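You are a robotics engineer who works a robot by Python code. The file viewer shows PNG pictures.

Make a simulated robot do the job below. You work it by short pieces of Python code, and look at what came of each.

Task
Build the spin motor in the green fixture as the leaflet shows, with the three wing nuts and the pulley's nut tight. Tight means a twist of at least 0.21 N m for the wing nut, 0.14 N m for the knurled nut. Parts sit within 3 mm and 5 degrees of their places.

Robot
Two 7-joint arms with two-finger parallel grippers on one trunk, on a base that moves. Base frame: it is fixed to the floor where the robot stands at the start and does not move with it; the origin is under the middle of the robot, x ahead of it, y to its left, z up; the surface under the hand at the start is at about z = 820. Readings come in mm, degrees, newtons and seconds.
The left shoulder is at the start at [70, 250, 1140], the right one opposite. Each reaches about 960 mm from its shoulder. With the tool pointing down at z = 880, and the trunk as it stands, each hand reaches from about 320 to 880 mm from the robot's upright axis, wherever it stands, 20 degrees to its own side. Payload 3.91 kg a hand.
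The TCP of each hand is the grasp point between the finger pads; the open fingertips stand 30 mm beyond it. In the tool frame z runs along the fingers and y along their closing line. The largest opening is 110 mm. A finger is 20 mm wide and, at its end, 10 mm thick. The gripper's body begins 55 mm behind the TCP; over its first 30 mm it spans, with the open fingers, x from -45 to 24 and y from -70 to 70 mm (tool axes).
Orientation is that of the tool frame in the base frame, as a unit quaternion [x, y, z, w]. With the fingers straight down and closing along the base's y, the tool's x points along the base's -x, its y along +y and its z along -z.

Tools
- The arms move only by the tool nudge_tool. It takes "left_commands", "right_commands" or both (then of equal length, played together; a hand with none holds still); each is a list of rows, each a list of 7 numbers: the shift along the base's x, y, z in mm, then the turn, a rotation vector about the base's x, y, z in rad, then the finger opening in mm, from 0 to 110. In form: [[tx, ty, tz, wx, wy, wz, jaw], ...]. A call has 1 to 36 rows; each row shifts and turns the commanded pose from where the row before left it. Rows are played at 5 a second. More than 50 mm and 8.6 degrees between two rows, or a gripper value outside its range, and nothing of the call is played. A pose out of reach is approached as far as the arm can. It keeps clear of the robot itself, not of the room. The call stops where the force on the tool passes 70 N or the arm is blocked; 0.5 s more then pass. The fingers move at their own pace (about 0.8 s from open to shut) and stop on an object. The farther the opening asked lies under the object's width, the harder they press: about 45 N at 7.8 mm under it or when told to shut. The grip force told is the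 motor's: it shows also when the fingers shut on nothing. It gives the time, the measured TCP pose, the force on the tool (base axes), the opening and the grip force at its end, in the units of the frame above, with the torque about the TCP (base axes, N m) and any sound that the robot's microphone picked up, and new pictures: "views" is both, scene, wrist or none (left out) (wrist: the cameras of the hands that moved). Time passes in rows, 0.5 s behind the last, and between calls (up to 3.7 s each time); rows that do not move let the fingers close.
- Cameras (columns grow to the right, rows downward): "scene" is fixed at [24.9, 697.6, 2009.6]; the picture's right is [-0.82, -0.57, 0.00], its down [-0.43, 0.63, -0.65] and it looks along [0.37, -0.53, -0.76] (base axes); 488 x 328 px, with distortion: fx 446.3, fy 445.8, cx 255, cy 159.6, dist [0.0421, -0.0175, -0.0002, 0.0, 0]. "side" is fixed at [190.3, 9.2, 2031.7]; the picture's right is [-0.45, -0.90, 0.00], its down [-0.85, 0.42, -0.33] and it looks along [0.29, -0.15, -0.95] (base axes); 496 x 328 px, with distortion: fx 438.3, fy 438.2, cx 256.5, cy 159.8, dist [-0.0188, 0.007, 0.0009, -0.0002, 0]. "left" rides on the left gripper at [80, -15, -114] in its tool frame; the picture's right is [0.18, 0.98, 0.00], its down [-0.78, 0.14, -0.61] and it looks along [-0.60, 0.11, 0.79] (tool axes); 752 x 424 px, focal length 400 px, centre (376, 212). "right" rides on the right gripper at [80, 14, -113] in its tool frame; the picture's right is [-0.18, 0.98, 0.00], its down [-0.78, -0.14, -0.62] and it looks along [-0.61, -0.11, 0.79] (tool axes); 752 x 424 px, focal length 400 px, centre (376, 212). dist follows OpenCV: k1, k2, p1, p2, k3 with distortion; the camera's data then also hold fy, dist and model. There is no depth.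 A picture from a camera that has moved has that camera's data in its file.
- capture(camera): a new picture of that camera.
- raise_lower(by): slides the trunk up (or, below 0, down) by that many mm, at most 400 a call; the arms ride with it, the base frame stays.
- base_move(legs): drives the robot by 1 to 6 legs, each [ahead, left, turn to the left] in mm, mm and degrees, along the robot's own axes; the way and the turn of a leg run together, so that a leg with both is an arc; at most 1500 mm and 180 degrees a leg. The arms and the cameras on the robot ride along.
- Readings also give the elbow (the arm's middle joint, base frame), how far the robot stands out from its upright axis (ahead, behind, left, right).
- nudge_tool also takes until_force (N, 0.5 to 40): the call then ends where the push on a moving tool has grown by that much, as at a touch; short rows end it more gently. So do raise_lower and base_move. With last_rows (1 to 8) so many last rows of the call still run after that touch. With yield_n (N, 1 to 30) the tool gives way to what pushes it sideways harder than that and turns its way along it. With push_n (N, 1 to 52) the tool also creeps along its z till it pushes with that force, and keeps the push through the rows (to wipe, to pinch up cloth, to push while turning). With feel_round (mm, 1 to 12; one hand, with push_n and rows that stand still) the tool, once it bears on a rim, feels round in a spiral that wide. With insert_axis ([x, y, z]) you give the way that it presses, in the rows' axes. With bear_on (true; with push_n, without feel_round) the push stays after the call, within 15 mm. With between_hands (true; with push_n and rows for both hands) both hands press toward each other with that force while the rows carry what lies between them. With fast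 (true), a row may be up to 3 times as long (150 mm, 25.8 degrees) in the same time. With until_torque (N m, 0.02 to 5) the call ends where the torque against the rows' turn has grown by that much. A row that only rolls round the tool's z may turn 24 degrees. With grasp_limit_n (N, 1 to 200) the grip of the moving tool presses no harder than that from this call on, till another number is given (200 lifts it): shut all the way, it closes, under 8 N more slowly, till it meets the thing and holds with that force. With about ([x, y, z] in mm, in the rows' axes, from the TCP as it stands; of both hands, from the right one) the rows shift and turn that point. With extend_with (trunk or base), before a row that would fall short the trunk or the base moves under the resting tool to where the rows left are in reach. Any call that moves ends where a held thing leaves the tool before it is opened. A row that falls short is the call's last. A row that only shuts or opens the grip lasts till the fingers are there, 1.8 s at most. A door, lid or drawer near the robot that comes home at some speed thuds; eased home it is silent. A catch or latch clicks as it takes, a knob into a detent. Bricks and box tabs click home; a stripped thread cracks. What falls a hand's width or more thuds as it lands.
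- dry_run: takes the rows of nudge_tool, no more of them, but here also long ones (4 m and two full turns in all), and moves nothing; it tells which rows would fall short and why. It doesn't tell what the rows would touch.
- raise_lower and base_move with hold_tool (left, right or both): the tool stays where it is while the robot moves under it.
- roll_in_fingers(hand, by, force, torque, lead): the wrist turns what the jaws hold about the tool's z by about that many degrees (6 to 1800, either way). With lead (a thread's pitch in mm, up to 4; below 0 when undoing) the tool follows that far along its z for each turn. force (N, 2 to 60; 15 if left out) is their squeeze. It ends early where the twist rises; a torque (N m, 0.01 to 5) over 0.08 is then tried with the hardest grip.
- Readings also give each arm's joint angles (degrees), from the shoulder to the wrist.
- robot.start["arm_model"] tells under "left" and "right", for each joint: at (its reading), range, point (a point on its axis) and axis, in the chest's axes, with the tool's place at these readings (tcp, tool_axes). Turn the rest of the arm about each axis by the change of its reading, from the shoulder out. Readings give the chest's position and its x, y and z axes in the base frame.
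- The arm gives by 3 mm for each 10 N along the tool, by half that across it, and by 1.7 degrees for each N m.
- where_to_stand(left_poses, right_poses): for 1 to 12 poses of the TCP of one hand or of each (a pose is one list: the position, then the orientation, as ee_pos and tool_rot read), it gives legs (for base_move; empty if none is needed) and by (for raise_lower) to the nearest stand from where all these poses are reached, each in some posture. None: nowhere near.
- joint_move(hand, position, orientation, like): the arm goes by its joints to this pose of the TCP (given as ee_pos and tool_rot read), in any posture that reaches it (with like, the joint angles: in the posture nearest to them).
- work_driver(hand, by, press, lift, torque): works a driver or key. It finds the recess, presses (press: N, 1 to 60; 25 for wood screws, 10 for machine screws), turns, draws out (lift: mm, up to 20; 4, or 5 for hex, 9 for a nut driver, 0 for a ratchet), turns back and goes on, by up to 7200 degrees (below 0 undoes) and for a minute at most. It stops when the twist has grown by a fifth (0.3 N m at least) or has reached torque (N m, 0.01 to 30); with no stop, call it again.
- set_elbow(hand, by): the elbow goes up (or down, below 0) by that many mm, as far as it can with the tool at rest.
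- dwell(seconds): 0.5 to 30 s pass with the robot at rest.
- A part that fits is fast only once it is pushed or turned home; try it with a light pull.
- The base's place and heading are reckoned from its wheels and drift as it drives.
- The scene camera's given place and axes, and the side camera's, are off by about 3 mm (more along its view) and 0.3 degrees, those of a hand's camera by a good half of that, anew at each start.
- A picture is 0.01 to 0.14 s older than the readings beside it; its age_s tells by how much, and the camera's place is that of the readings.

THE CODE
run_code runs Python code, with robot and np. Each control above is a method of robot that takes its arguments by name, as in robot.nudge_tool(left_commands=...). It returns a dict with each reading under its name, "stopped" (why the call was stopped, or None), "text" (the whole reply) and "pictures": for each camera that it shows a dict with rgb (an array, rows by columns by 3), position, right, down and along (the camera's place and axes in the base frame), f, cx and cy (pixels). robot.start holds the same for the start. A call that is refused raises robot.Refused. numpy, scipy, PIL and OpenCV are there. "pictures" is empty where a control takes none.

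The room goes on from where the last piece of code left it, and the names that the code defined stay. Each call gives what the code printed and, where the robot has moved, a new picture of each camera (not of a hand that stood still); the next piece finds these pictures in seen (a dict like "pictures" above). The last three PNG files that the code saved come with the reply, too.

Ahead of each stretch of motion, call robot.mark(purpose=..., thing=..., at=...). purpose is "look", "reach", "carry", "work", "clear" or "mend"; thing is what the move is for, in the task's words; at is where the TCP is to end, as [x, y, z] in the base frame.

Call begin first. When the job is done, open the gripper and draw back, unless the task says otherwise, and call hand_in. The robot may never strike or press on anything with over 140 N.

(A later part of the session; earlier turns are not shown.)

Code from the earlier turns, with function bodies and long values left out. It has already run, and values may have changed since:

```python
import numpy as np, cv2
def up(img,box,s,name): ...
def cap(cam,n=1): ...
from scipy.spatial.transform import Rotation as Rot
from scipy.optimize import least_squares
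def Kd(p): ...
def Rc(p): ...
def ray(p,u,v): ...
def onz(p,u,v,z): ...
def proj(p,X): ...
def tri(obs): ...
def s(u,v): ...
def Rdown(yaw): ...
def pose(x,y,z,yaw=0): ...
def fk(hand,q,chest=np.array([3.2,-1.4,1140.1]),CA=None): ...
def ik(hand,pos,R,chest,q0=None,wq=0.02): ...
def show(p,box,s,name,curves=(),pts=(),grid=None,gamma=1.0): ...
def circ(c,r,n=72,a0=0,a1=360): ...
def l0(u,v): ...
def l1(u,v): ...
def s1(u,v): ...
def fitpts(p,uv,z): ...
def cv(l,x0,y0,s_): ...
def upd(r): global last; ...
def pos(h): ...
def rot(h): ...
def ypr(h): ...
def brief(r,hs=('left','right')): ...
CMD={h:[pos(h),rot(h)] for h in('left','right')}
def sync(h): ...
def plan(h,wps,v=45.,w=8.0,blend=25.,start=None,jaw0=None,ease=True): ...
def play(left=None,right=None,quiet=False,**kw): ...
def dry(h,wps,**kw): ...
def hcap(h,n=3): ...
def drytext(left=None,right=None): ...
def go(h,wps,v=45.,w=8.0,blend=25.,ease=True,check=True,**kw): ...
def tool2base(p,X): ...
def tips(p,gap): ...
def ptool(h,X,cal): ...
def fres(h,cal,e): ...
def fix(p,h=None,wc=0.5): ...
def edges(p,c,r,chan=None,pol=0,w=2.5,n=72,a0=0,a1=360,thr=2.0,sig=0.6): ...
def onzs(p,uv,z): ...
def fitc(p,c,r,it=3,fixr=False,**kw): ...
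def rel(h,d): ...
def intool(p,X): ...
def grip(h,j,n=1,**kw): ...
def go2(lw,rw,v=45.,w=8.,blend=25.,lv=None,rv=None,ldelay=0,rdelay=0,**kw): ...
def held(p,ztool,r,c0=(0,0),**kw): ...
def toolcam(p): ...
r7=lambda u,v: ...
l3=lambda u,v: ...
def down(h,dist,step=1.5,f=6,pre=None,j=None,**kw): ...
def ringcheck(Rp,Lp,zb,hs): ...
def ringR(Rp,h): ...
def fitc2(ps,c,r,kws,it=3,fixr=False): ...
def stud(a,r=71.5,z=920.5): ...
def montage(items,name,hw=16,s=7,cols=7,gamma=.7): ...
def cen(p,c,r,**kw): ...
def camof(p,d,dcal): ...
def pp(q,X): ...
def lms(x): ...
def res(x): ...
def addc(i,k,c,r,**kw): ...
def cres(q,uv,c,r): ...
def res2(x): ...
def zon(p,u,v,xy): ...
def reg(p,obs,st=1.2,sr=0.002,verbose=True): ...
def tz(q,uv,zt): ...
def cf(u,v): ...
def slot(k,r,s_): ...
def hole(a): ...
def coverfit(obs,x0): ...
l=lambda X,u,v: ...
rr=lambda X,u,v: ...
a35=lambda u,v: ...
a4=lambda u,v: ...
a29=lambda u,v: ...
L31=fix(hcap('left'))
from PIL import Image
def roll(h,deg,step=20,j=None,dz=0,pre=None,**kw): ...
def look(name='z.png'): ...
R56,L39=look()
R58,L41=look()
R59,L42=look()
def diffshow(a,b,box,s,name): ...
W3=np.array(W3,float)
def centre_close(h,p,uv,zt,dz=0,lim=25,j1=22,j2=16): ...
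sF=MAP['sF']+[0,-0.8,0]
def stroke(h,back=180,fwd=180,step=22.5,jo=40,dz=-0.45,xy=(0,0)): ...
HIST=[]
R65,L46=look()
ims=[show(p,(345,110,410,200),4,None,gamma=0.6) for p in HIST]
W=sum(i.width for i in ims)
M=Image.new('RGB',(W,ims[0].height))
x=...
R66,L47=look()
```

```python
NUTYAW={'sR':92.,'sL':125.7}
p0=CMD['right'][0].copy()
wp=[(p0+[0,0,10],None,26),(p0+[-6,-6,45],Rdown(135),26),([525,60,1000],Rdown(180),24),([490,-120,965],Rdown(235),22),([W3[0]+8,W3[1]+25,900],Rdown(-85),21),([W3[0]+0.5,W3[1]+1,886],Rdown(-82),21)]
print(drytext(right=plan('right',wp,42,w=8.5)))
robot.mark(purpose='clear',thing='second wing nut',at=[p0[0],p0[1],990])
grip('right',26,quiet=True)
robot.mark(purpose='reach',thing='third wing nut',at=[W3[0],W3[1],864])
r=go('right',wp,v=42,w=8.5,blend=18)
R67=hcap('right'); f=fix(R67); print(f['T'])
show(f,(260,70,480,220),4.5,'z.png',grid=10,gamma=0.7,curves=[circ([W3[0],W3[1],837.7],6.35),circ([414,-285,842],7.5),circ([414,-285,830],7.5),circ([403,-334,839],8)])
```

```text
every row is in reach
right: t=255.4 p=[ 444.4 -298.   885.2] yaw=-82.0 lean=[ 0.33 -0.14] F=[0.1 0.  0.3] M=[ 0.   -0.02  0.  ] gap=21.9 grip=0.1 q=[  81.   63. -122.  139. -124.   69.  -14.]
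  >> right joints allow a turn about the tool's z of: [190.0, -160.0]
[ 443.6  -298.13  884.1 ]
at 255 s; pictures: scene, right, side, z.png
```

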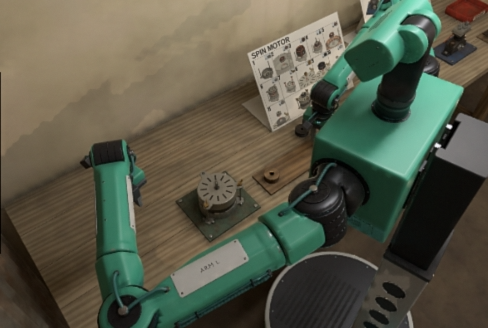

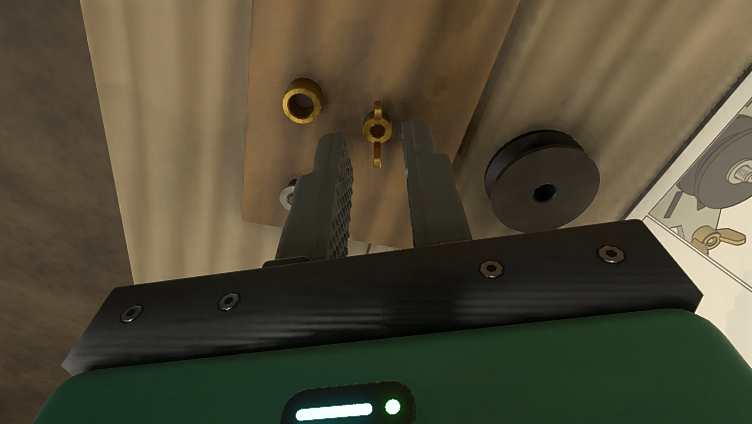

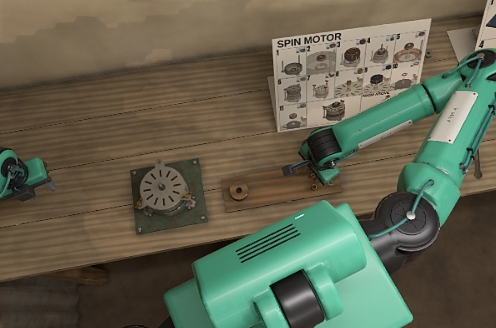

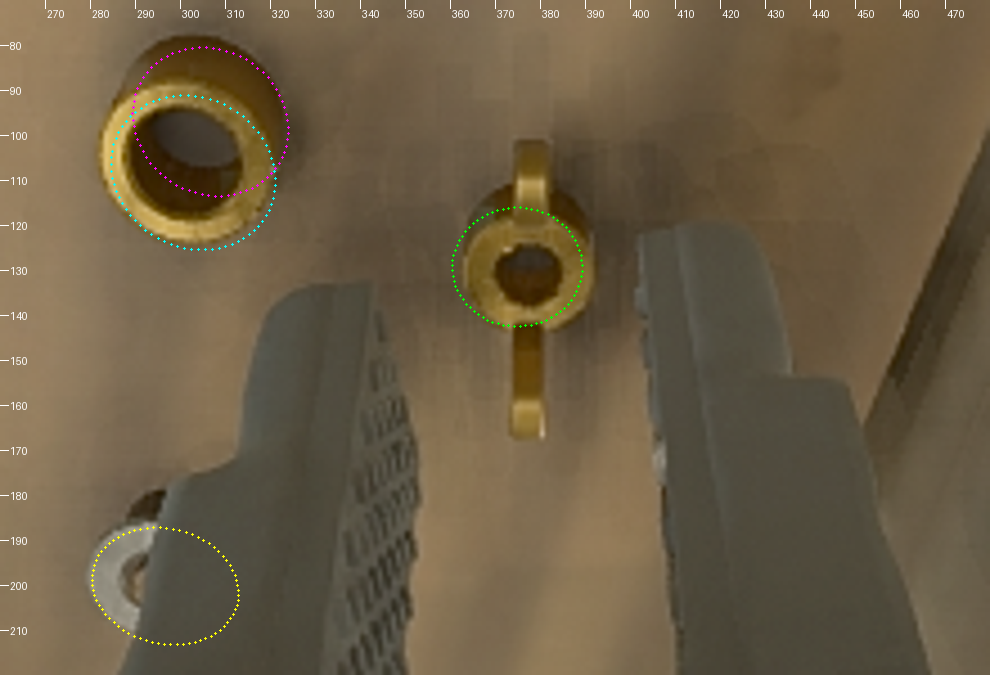

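```python
f=fix(R67)
w3=onz(f,377.4,130.7,837.7); print('w3',w3,intool(f,w3))
for z in (839.7,840.7,841.7):
    c,r_,e,n=fitc(f,[413.3,-284,z],8,w=1.2,a0=150,a1=390); print('sp top',c,r_,e,n,intool(f,c))
    c2,r2,e,n=fitc(f,[413.3,-284,z],5.2,w=1.0); print('sp hole',c2,r2,e,n)
cb,rb,e,n=fitc(f,[413.3,-284,829.7],8,w=1.2,a0=20,a1=130,fixr=True); print('sp bottom',cb,rb,e,n)
for z in (836,838,840,842):
    cp,rp,e,n=fitc(f,[526,-338,z],24,w=3,a0=180,a1=400); print('pulley',cp,rp,e,n)
show(f,(470,110,620,250),6.5,'z.png',grid=10,gamma=0.5)
show(f,(270,65,340,135),12,'z2.png',grid=10,gamma=0.7,curves=[circ(c,r_),circ(c2,r2),circ(cb,rb)])
```

```text
w3 [ 444.34 -298.34  837.7 ] [-0.16  0.46 46.4 ]
sp top [ 413.06 -284.81  839.7 ] 7.82 0.17 72 [ 17.58 -28.62  44.19]
sp hole [ 412.74 -284.69  839.7 ] 5.51 0.13 54
sp top [ 413.27 -284.39  840.7 ] 7.77 0.17 71 [ 17.96 -28.35  43.19]
sp hole [ 412.97 -284.22  840.7 ] 5.45 0.12 52
sp top [ 413.48 -283.96  841.7 ] 7.72 0.17 71 [ 18.35 -28.08  42.19]
sp hole [ 413.1  -284.01  841.7 ] 5.53 0.15 67
sp bottom [ 413.23 -284.37  829.7 ] 8.0 0.07 72
pulley [ 526.67 -337.1   836.  ] 26.14 0.29 71
pulley [ 525.69 -335.63  838.  ] 25.82 0.28 71
pulley [ 524.68 -334.17  840.  ] 25.51 0.28 71
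pulley [ 524.26 -333.93  842.  ] 24.76 0.54 38
at 255 s; pictures: z.png, z2.png
```

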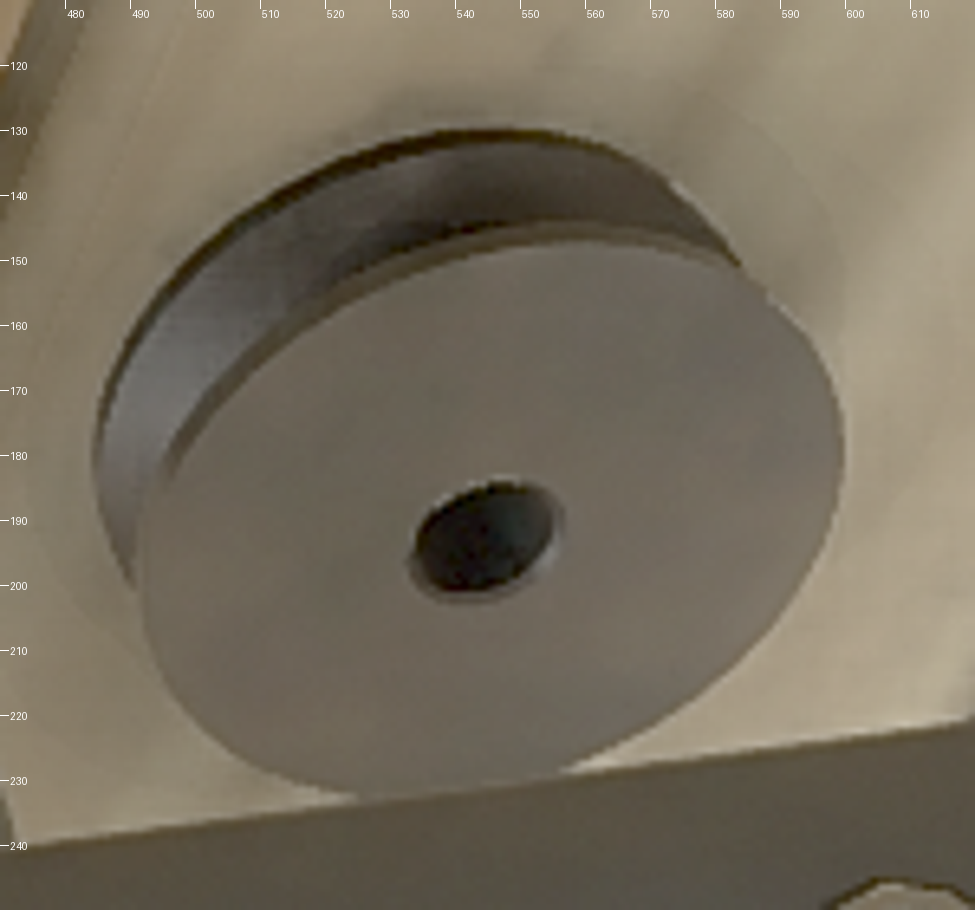

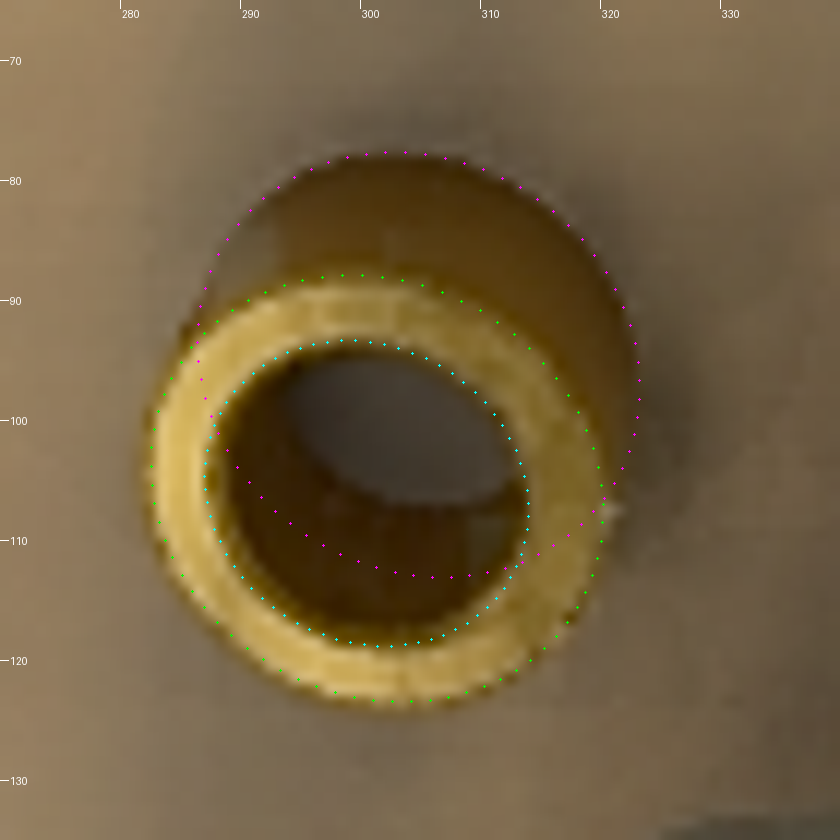

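```python
SP=np.array([413.2,-284.4,840.5])
rows=[[0.2,-0.1,-6,0,0,0,20],[0.2,0,-7,0,0,0,19],[0,0,-5,0,0,0,19],[0,0,-3,0,0,0,19]]
r=play(right=rows,until_force=6)
R68=hcap('right'); f=fix(R68); print(f['T'])
show(f,(280,90,440,200),6,'z.png',grid=10,gamma=0.7,curves=[circ(f['T']+f['RT'].apply([0,0,f['T'][2]-837.7]),6.35)])
```

```text
right: t=256.6 p=[ 444.4 -297.5  862.6] yaw=-82.0 lean=[ 0.17 -0.15] F=[ 0.2 -0.9  0.3] M=[0.01 0.   0.  ] gap=18.8 grip=0.0 q=[  79.   62. -122.  137. -127.   68.  -14.]
  >> right joints allow a turn about the tool's z of: [190.0, -170.0]
[ 444.1  -298.2   862.94]
at 257 s; pictures: scene, right, side, z.png
```

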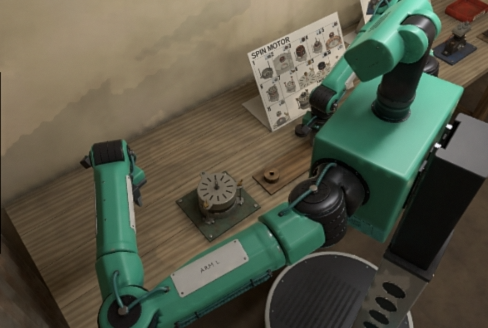

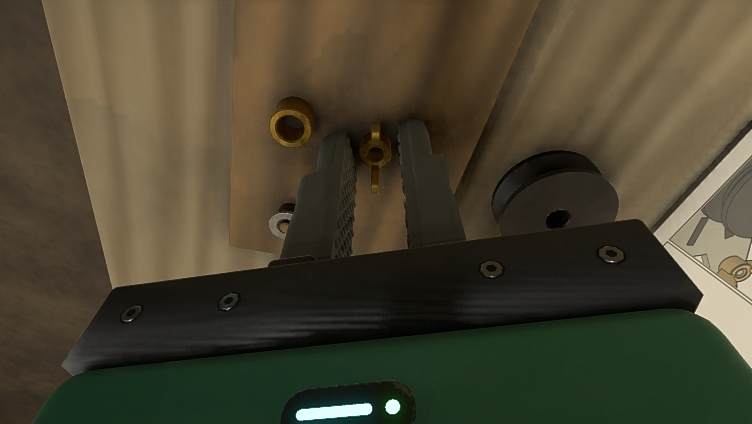

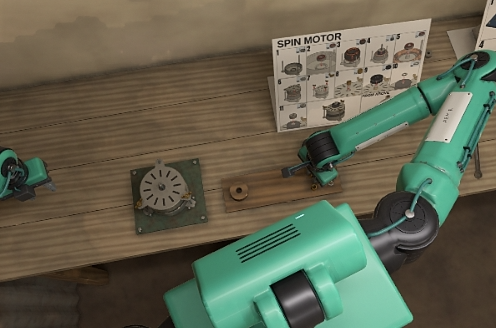

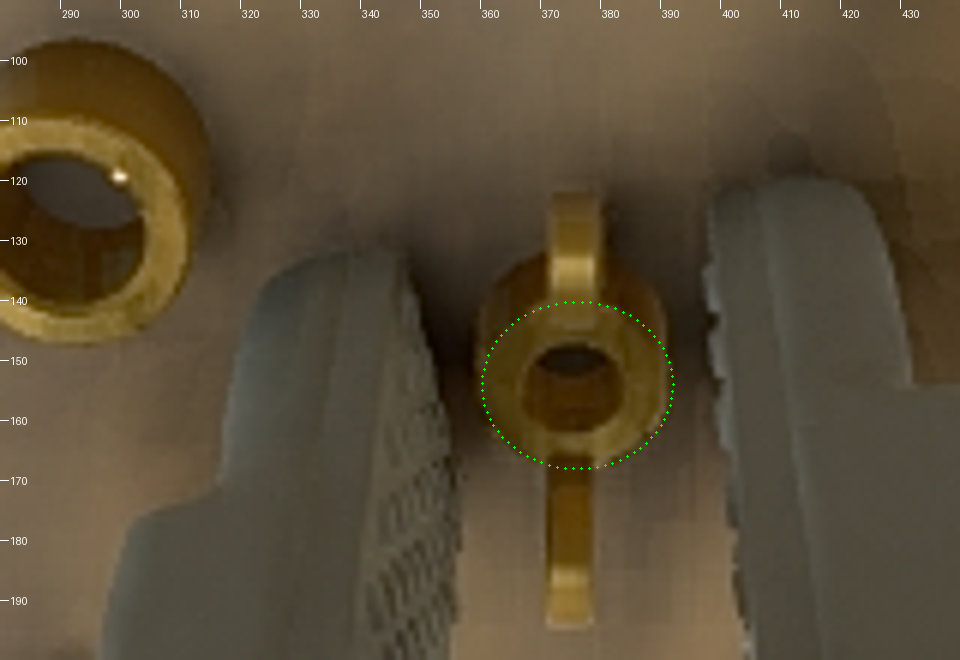

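```python
grip('right',0,grasp_limit_n=25)
R69=hcap('right')
p0=CMD['right'][0].copy()
wp=[([p0[0]+1,p0[1]+2,892],None,None),([505,-170,965],Rdown(-35),None),([630,30,1000],Rdown(45),None),([sF[0],sF[1],997],Rdown(58),None),([sF[0],sF[1],982],None,None)]
robot.mark(purpose='carry',thing='third wing nut to its stud',at=[sF[0],sF[1],951])
r=go('right',wp,v=42,w=8.5,blend=20)
R70=hcap('right'); L48=hcap('left')
f=fix(R70); print(f['T'])
show(f,(340,85,410,175),11,'z.png',grid=10,gamma=0.7,curves=[circ(sF,2.2),circ(f['T']+f['RT'].apply([0,0,25.2]),3.3)])
```

```text
right: t=258.0 p=[ 443.6 -298.3  862.9] yaw=-82.1 lean=[ 0.09 -0.08] F=[ 0.3  0.6 -0.1] M=[ 0.03 -0.04  0.02] gap=11.7 grip=18.9 q=[  79.   62. -122.  137. -127.   67.  -14.]
  >> left_mean force: [-0.05, 0.05, -0.07] | right_mean force: [0.09, -0.03, 0.17] | right joints allow a turn about the tool's z of: [190.0, -170.0]
right: t=262.3 p=[647.1  76.5 980.9] yaw=58.0 lean=[0.09 0.31] F=[ 0.4  0.3 -0.8] M=[-0.03 -0.02  0.04] gap=11.4 grip=25.8 q=[  92.    2. -105.   88.  -88.   75. -153.]
  >> right joints allow a turn about the tool's z of: [340.0, -10.0]
[647.06  75.91 980.84]
at 262 s; pictures: scene, right, side, z.png
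```

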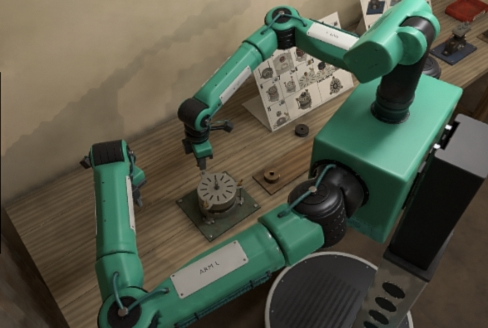

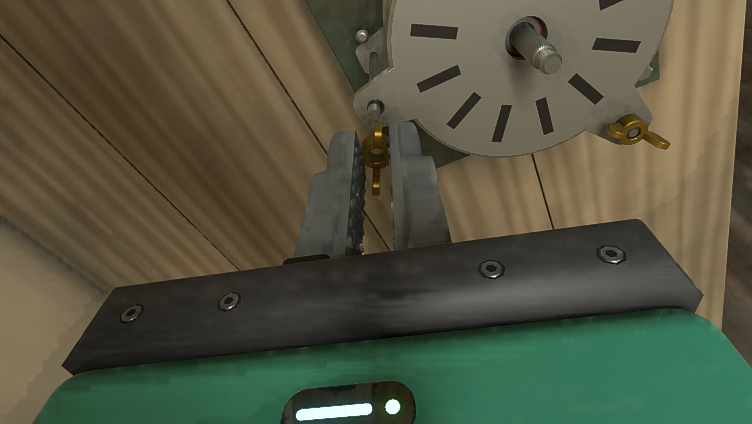

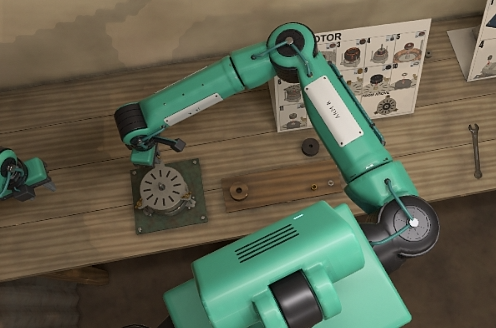

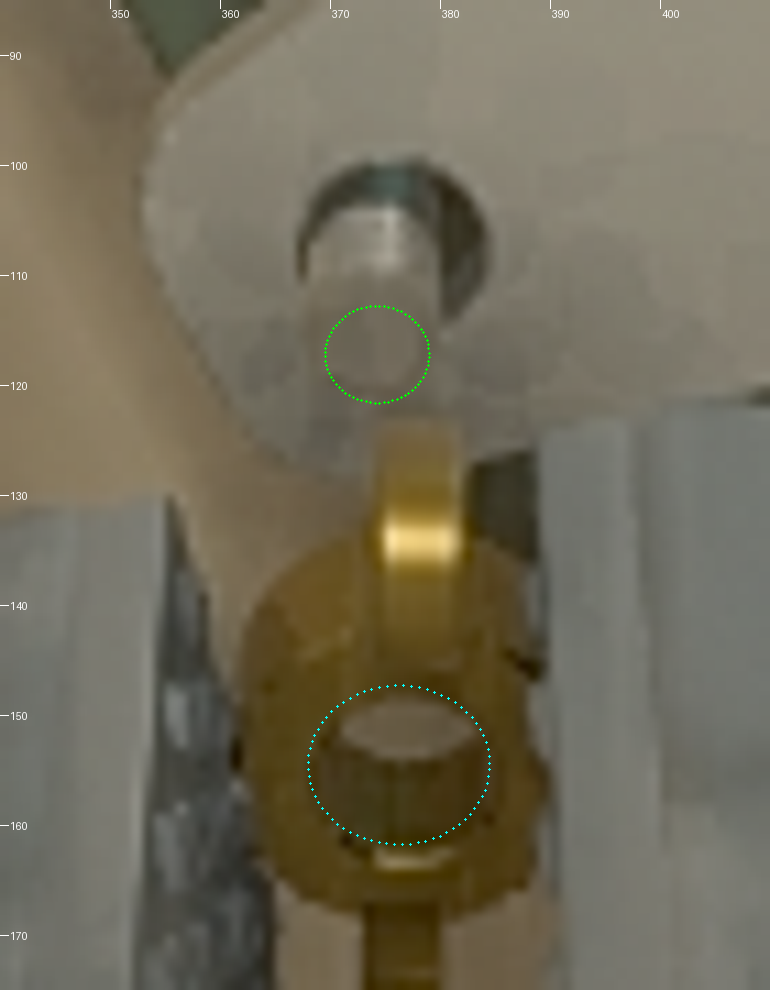

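```python
rows=[[0.2,-0.6,-6,0,0,0,0],[0.2,-0.6,-8,0,0,0,0],[0,0,-6,0,0,0,0],[0,0,-3,0,0,0,0]]+[[0,0,-1.2,0,0,0,0]]*9
r=play(right=rows,until_force=3)
R71,L49=look()
```

```text
right: t=264.9 p=[648.1  75.  953.5] yaw=58.0 lean=[0.09 0.31] F=[0.2 0.2 0. ] M=[ 0.01  0.01 -0.02] gap=11.4 grip=25.7 q=[  90.    2. -106.   87.  -89.   73. -153.]
  >> right joints allow a turn about the tool's z of: [320.0, -10.0] | stopped in row 9 (right hand): the force on the tool changed by as much as was asked; the commanded pose now lies on the row's line, as far along as the tool got
  STOPPED: stopped in row 9 (right hand): the force on the tool changed by as much as was asked; the commanded pose now lies on the row's line, as far along as the tool got
T [647.23  74.52 953.45]
at 265 s; pictures: scene, right, side, z.png, z2.png
```

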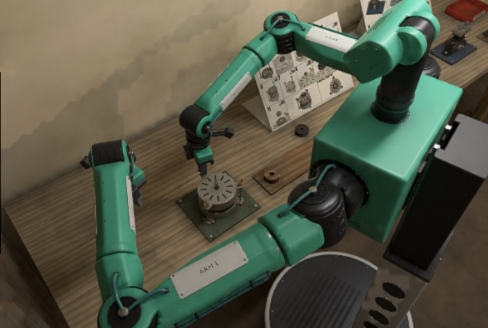

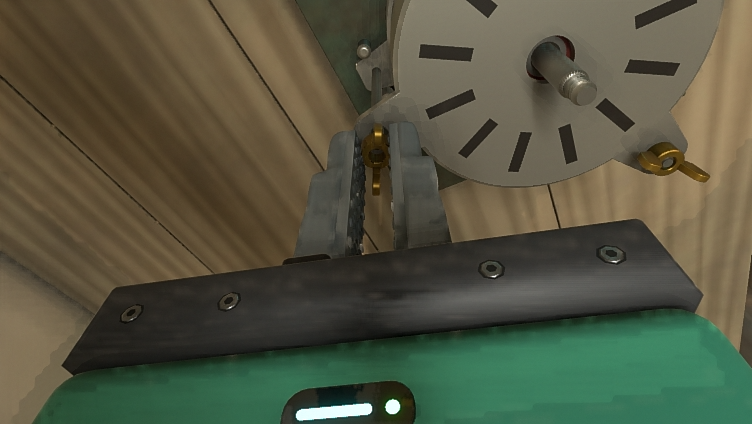

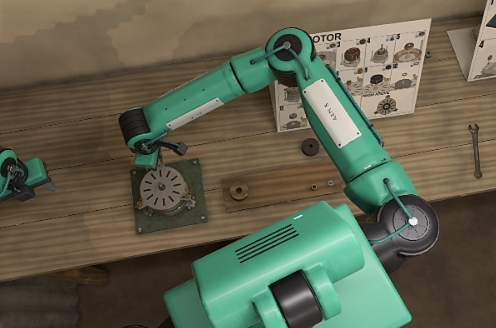

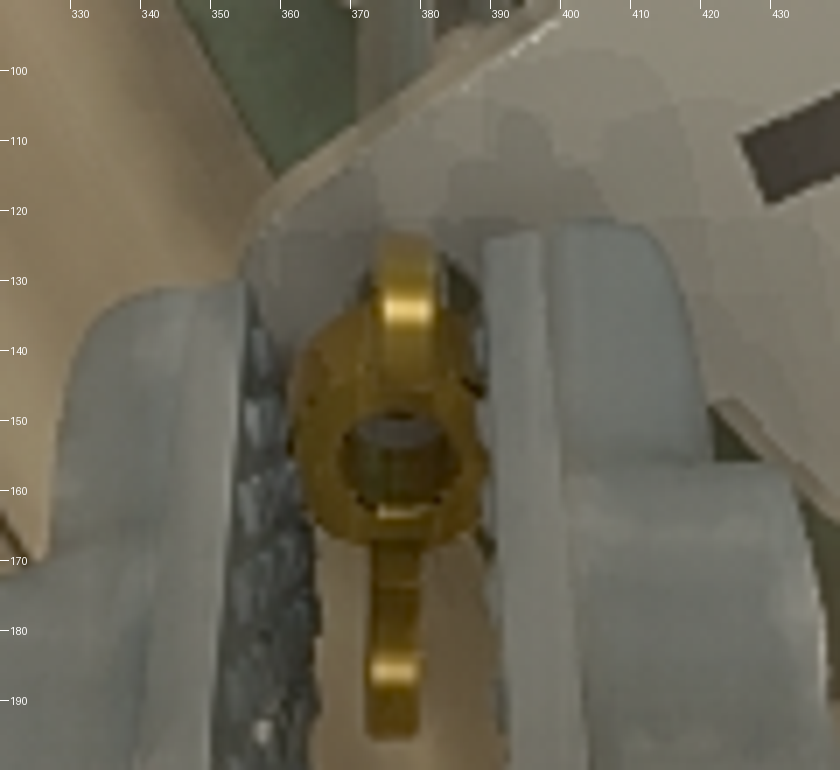

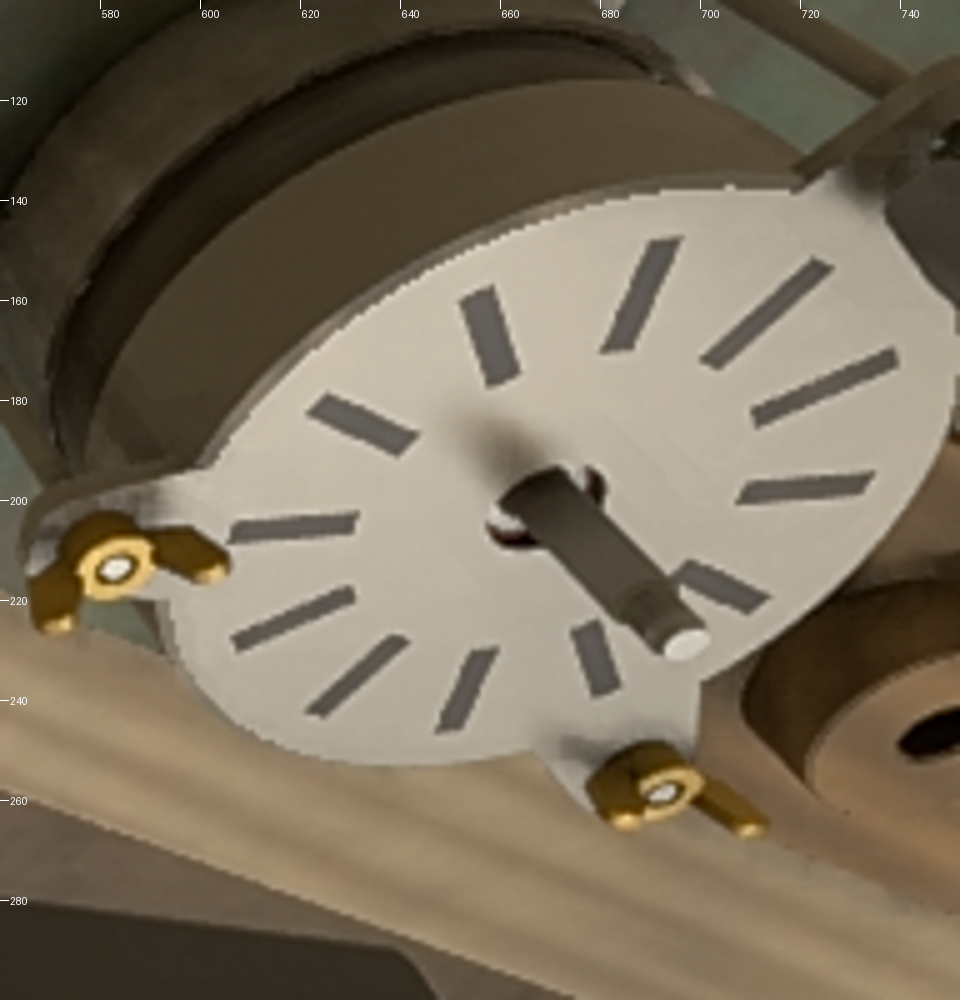

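```python
f=fix(R71); q=toolcam(R71)
st=np.array([647.56,75.3,921.6])
print(intool(f,st))
show(f,(355,80,400,170),11,'z.png',grid=10,gamma=0.6,curves=[circ(st,2.2),circ(st-[0,0,60],3),circ(st-[0,0,40],3)])
f0=fix(R70)
# cover slots as common landmarks in both pictures
```

```text
[-0.69  0.06 31.86]
at 265 s; pictures: z.png
```

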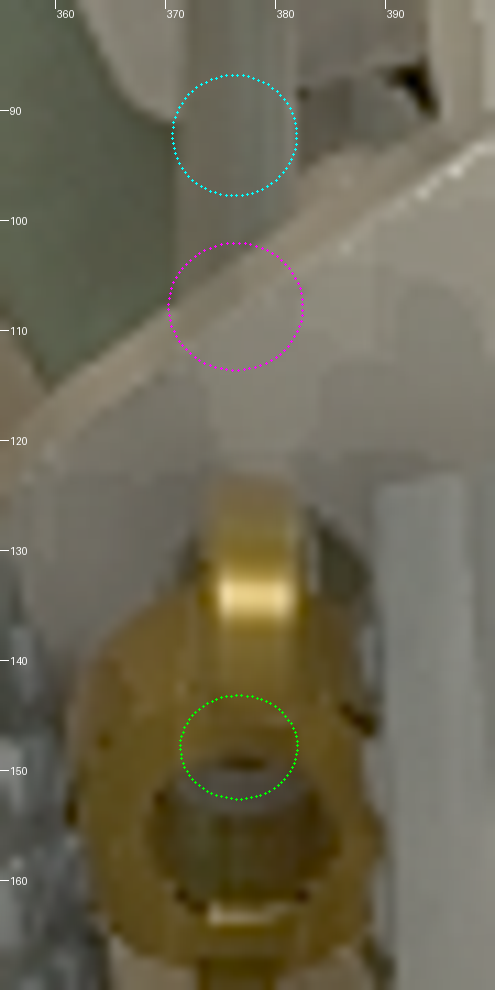

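```python
robot.mark(purpose='work',thing='run the third wing nut down',at=[647.4,75,948])
r=play(right=roll('right',290,18),push_n=3.5,until_torque=0.12)
R72,L50=look()
```

```text
right: t=268.7 p=[648.6  74.2 949.8] yaw=128.0 lean=[-0.36  0.3 ] F=[-1.6  0.4  4.6] M=[-0.03 -0.02  0.01] gap=11.4 grip=25.1 q=[  87.    2. -104.   87.  -92.   76.  137.]
  >> right joints allow a turn about the tool's z of: [30.0, -300.0]
T [647.53  74.45 949.71]
at 269 s; pictures: scene, right, side, z.png, z2.png
```

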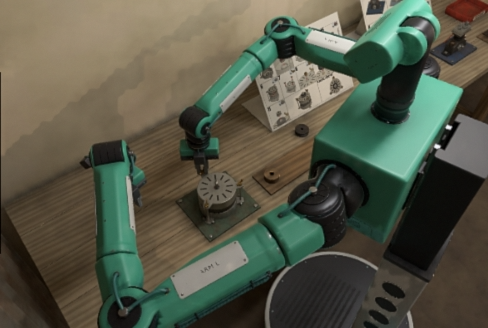

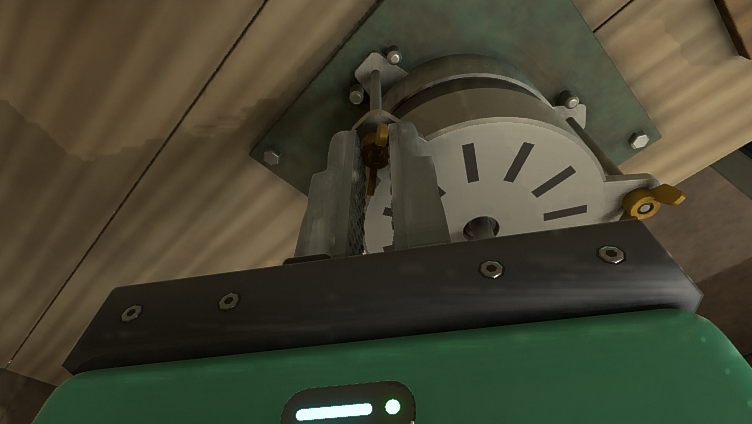

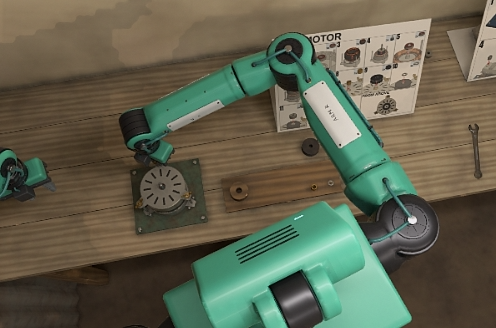

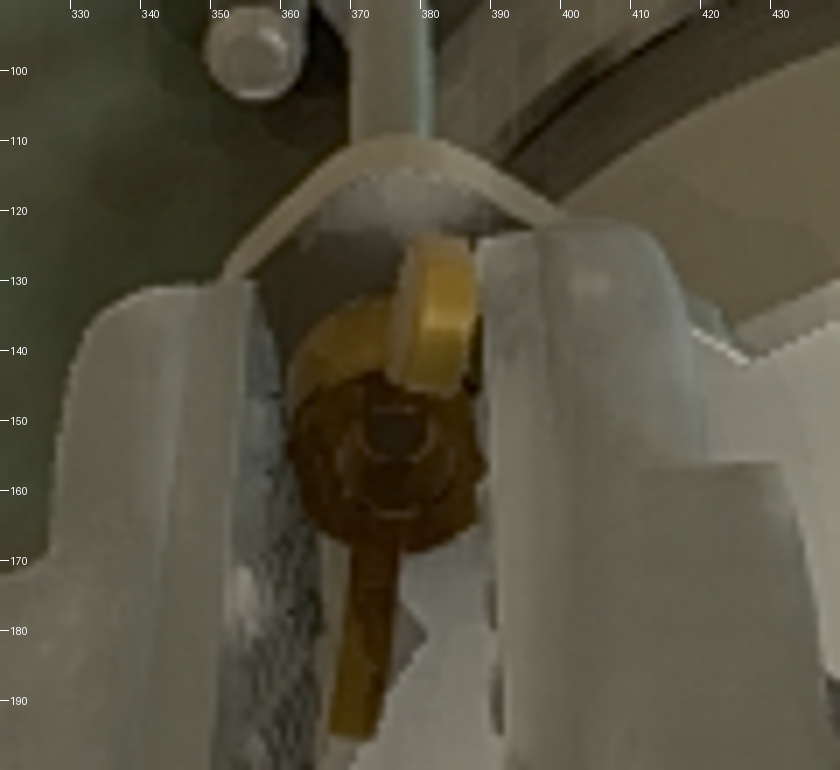

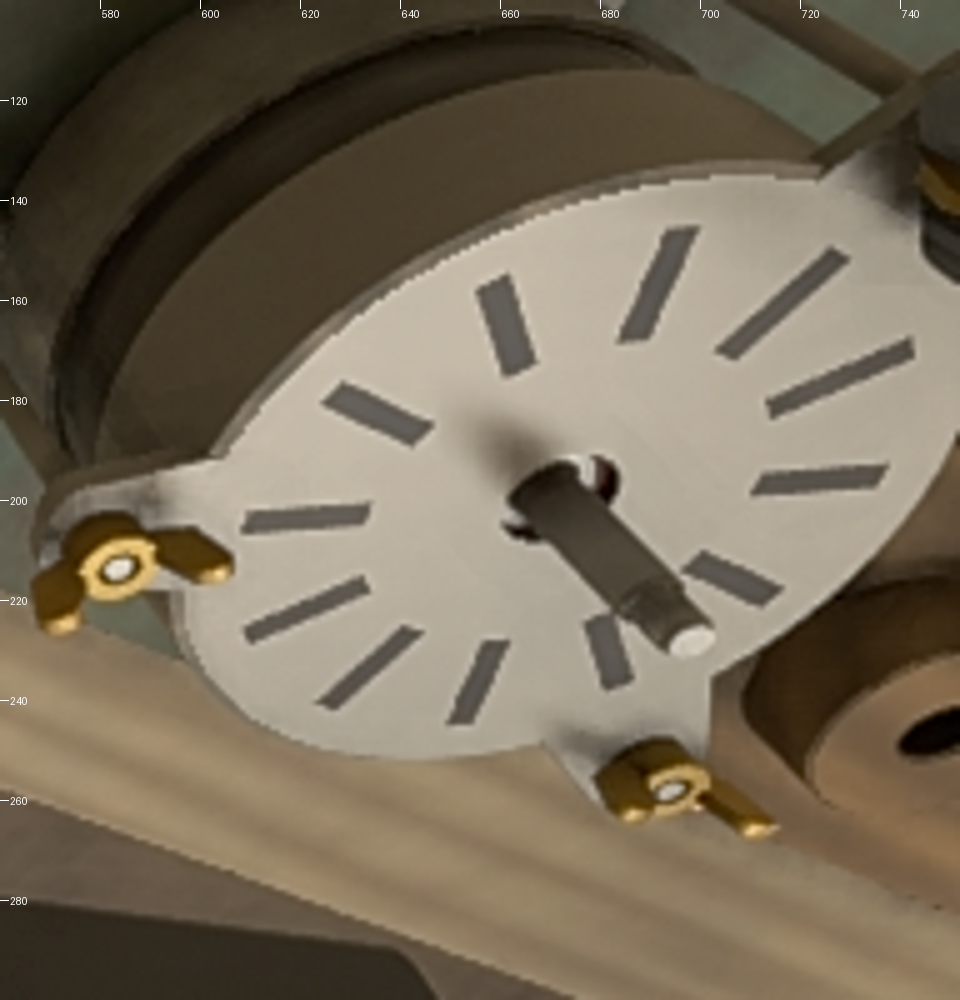

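```python
diffshow(L49,L50,(470,0,752,300),4,'z3.png')
```

```text
at 269 s; pictures: z3.png
```

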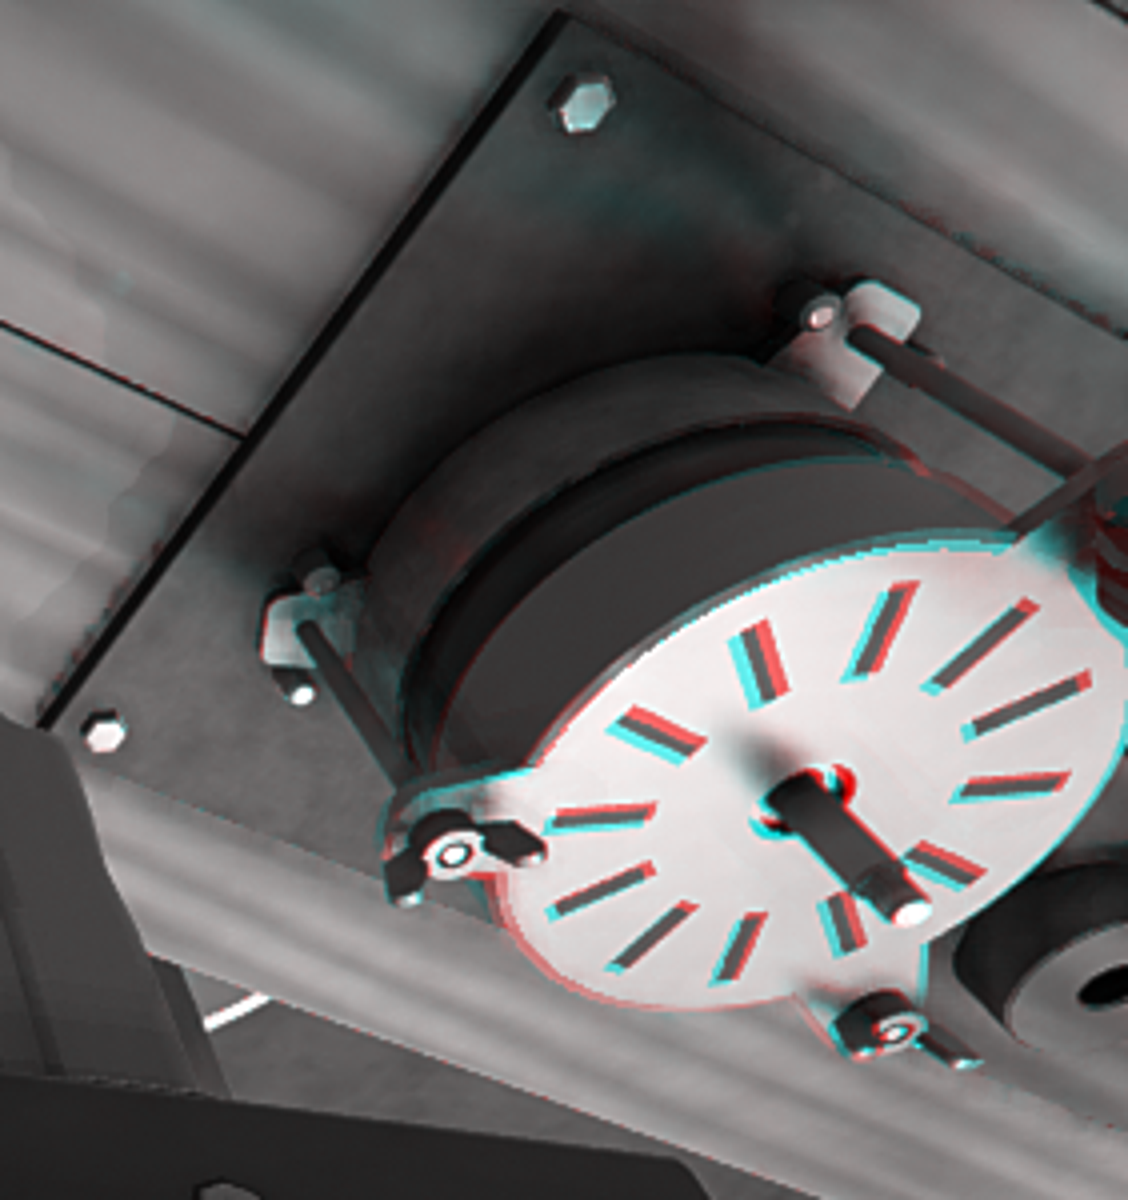

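```python
from scipy import ndimage as ndi
def slots_obs(p,x,skip=()):
    g=p['rgb'].astype(float).mean(2); R=Rot.from_rotvec([x[3],x[4],0])*Rot.from_euler('z',x[5]); out=[]
    yy,xx=np.mgrid[:g.shape[0],:g.shape[1]]
    for k in range(12):
        if k in skip: continue
        C=np.array([pp(p,x[:3]+R.apply(slot(k,r_,s_))) for r_,s_ in((SR0-2.5,-2),(SR0-2.5,2),(SR1+2.5,2),(SR1+2.5,-2))])
        if C.min()<1 or C[:,0].max()>750 or C[:,1].max()>422: continue
        m=np.zeros(g.shape,np.uint8); cv2.fillPoly(m,[np.round((C-0.5)*16).astype(np.int32)],1,shift=4); m=m>0
        v=g[m]; lo,hi=np.percentile(v,8),np.percentile(v,85)
        w=np.clip((hi-v)/(hi-lo),0,1); w=np.clip((w-0.25)/0.5,0,1)
        u0=(w*(xx[m]+0.5)).sum()/w.sum(); v0=(w*(yy[m]+0.5)).sum()/w.sum()
        out.append((k,u0,v0,w.sum(),hi-lo))
    return out
import cv2
fl=fix(L49)
x0=np.array([578.4,95.3,915,0,0,np.radians(-15.7)])
SR0,SR1=26,43
show(fl,(560,100,752,300),5,'z.png',curves=[np.array([x0[:3]+Rot.from_euler('z',x0[5]).apply(slot(k,r_,s_)) for k in range(12) for r_ in (SR0,SR1) for s_ in(-1,1)])])
```

```text
at 269 s; pictures: z.png
```

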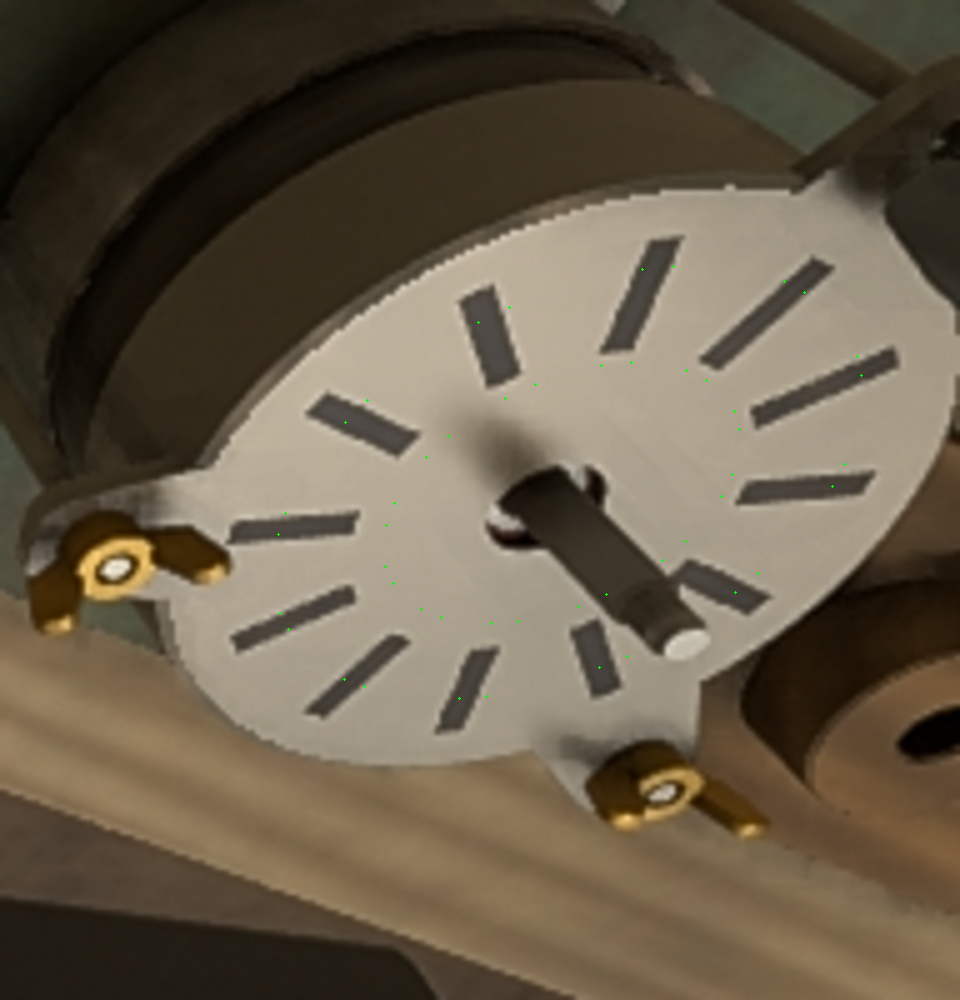

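```python
SR0,SR1=30.5,49
def cfit(ps,x,skips,free=(0,1,2,3,4,5),verbose=True):
    x=np.array(x,float)
    for it in range(4):
        obs=[(p,k,u,v) for p,sk in zip(ps,skips) for k,u,v,a,c_ in slots_obs(p,x,sk)]
        def f(y):
            z=x.copy(); z[list(free)]=y
            R=Rot.from_rotvec([z[3],z[4],0])*Rot.from_euler('z',z[5])
            res=[]
            for p,k,u,v in obs:
                C=np.array([pp(p,z[:3]+R.apply(slot(k,r_,s_))) for r_,s_ in((SR0,-1),(SR0,1),(SR1,1),(SR1,-1))])
                M=cv2.moments(C.astype(np.float32)); res+= [M['m10']/M['m00']-u,M['m01']/M['m00']-v]
            return np.array(res)
        s_=least_squares(f,x[list(free)],x_scale=np.array([1,1,1,.01,.01,.01])[list(free)],loss='soft_l1',f_scale=0.2,diff_step=None,jac=lambda y:np.array([(f(y+d)-f(y-d))/(2*d.sum()) for d in np.diag(np.array([.2,.2,.2,.002,.002,.002])[list(free)])]).T); x[list(free)]=s_.x
    if verbose: print('c',x[:3],'tilt',np.degrees(x[3:5]),'yaw',np.degrees(x[5]).round(2),'rms',np.std(s_.fun).round(2),len(obs))
    return x
x0=np.array([578.,96.5,915,0,0,np.radians(-15.7)])
for nm,l in (('L31',L31),('L39',L39),('L41',L41),('L42',L42),('L49',L49),('L50',L50)):
    print(nm,end=' '); cfit([fix(l)],x0,[(9,4)])
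    print('   z fixed',end=' '); xa=cfit([fix(l)],x0,[(9,4)],free=(0,1,5))
xb=cfit([fix(L50)],x0,[(9,4)],free=(0,1,5))
fr=fix(R72)
show(fr,(330,30,720,260),2.6,'z.png',curves=[np.array([xb[:3]+Rot.from_euler('z',xb[5]).apply(slot(k,r_,s_)) for k in range(12) for r_ in (SR0,SR1) for s_ in(-1,1)]),circ([526.76,45.3,921.6],2.2)],gamma=0.7)
```

```text
L31 c [577.22  97.29 915.65] tilt [ 0.03 -0.16] yaw -16.35 rms 0.15 10
   z fixed c [576.85  96.64 915.  ] tilt [0. 0.] yaw -16.41 rms 0.17 10
L39 c [577.21  96.26 914.84] tilt [-0.13  0.  ] yaw -16.34 rms 0.13 10
   z fixed c [577.3   96.42 915.  ] tilt [0. 0.] yaw -16.34 rms 0.13 10
L41 c [576.99  96.05 916.11] tilt [ 0.88 -0.96] yaw -16.06 rms 0.12 10
   z fixed c [576.4   94.95 915.  ] tilt [0. 0.] yaw -16.56 rms 0.42 10
L42 c [576.76  95.44 913.89] tilt [-0.08 -0.02] yaw -16.16 rms 0.12 10
   z fixed c [577.38  96.53 915.  ] tilt [0. 0.] yaw -16.15 rms 0.19 10
L49 c [576.9   96.55 915.5 ] tilt [-0.01 -0.18] yaw -16.26 rms 0.2 10
   z fixed c [576.61  96.05 915.  ] tilt [0. 0.] yaw -16.33 rms 0.21 10
L50 c [578.75  95.56 915.79] tilt [-0.02 -0.16] yaw -16.47 rms 0.26 10
   z fixed c [578.3   94.75 915.  ] tilt [0. 0.] yaw -16.52 rms 0.27 10
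c [578.3   94.75 915.  ] tilt [0. 0.] yaw -16.52 rms 0.27 10
at 269 s; pictures: z.png
```

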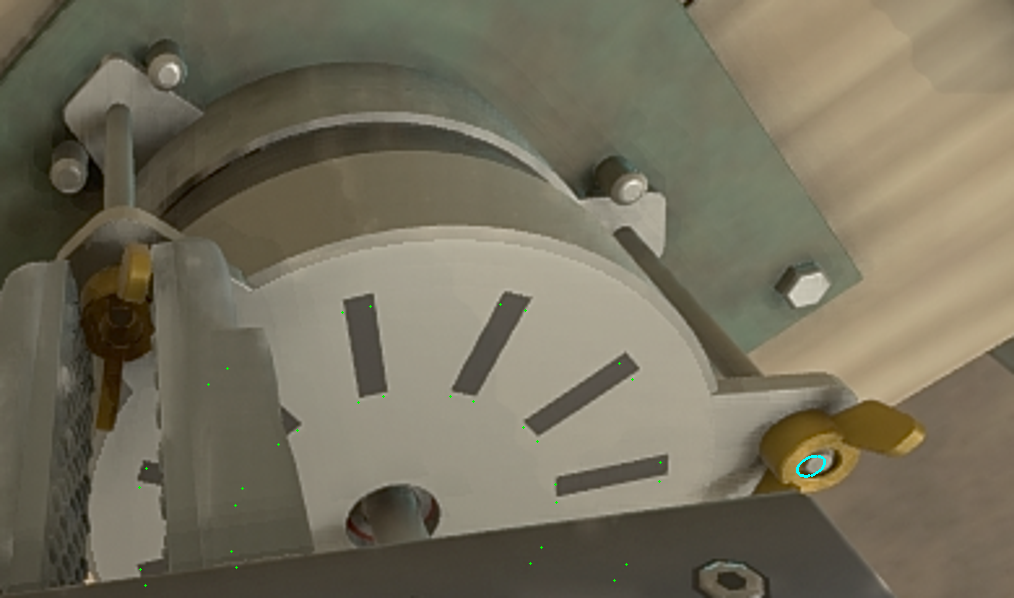

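```python
HIST=[]
for k,(b,fw,dz) in enumerate([(165,170,0.5),(180,180,0),(180,180,-0.2),(180,180,-0.4),(180,180,-0.4)]):
    r=play(right=stroke('right',b,fw,xy=(-0.3,0.1) if k==0 else (0,0),dz=dz),until_torque=0.1)
    HIST.append(hcap('right',1))
    if r['stopped']: break
R73,L51=look()
def strip(H,name='z3.png'):
    ims=[show(p,(345,110,410,200),4,None,gamma=0.6) for p in H]
    W=sum(i.width for i in ims); M=Image.new('RGB',(W,ims[0].height)); x=0
    for i in ims: M.paste(i,(x,0)); x+=i.width
    M.save(name)
strip(HIST)
cfit([fix(L51)],xb,[(9,4)])
```

```text
right: t=274.6 p=[648.3  73.6 947.3] yaw=123.4 lean=[-0.15  0.21] F=[ 0.5 -1.4  0.1] M=[ 0.01 -0.01  0.06] gap=12.2 grip=25.0 q=[  87.    2. -104.   87.  -92.   76.  142.]
  >> right joints allow a turn about the tool's z of: [30.0, -310.0]
right: t=280.2 p=[647.9  75.2 948.8] yaw=123.1 lean=[-0.16 -0.05] F=[-2.6  1.8 -0.6] M=[0.13 0.05 0.03] gap=12.1 grip=26.3 q=[  87.    2. -104.   87.  -92.   76.  142.]
  >> right joints allow a turn about the tool's z of: [30.0, -310.0]
right: t=285.9 p=[648.   74.9 948.4] yaw=122.9 lean=[-0.09  0.31] F=[-2.4  1.1  0.2] M=[ 0.03 -0.01  0.03] gap=12.1 grip=24.4 q=[  87.    2. -104.   87.  -92.   76.  142.]
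  >> right joints allow a turn about the tool's z of: [30.0, -310.0]
right: t=291.6 p=[647.2  74.2 948.4] yaw=123.0 lean=[0.11 0.2 ] F=[ 2.7  2.5 -0.8] M=[ 0.1  -0.04  0.03] gap=12.2 grip=22.1 q=[  87.    2. -104.   87.  -92.   76.  142.]
  >> right joints allow a turn about the tool's z of: [30.0, -310.0]
right: t=297.1 p=[646.9  75.5 945.8] yaw=123.0 lean=[-0.36  0.06] F=[-2.   1.5  0.4] M=[0.01 0.01 0.05] gap=12.1 grip=26.3 q=[  86.    2. -103.   86.  -93.   76.  142.]
  >> right joints allow a turn about the tool's z of: [30.0, -310.0]
T [647.48  75.04 946.83]
c [578.68  95.5  915.66] tilt [ 0.03 -0.25] yaw -16.46 rms 0.26 10
at 297 s; pictures: scene, right, side, z.png, z2.png, z3.png
```

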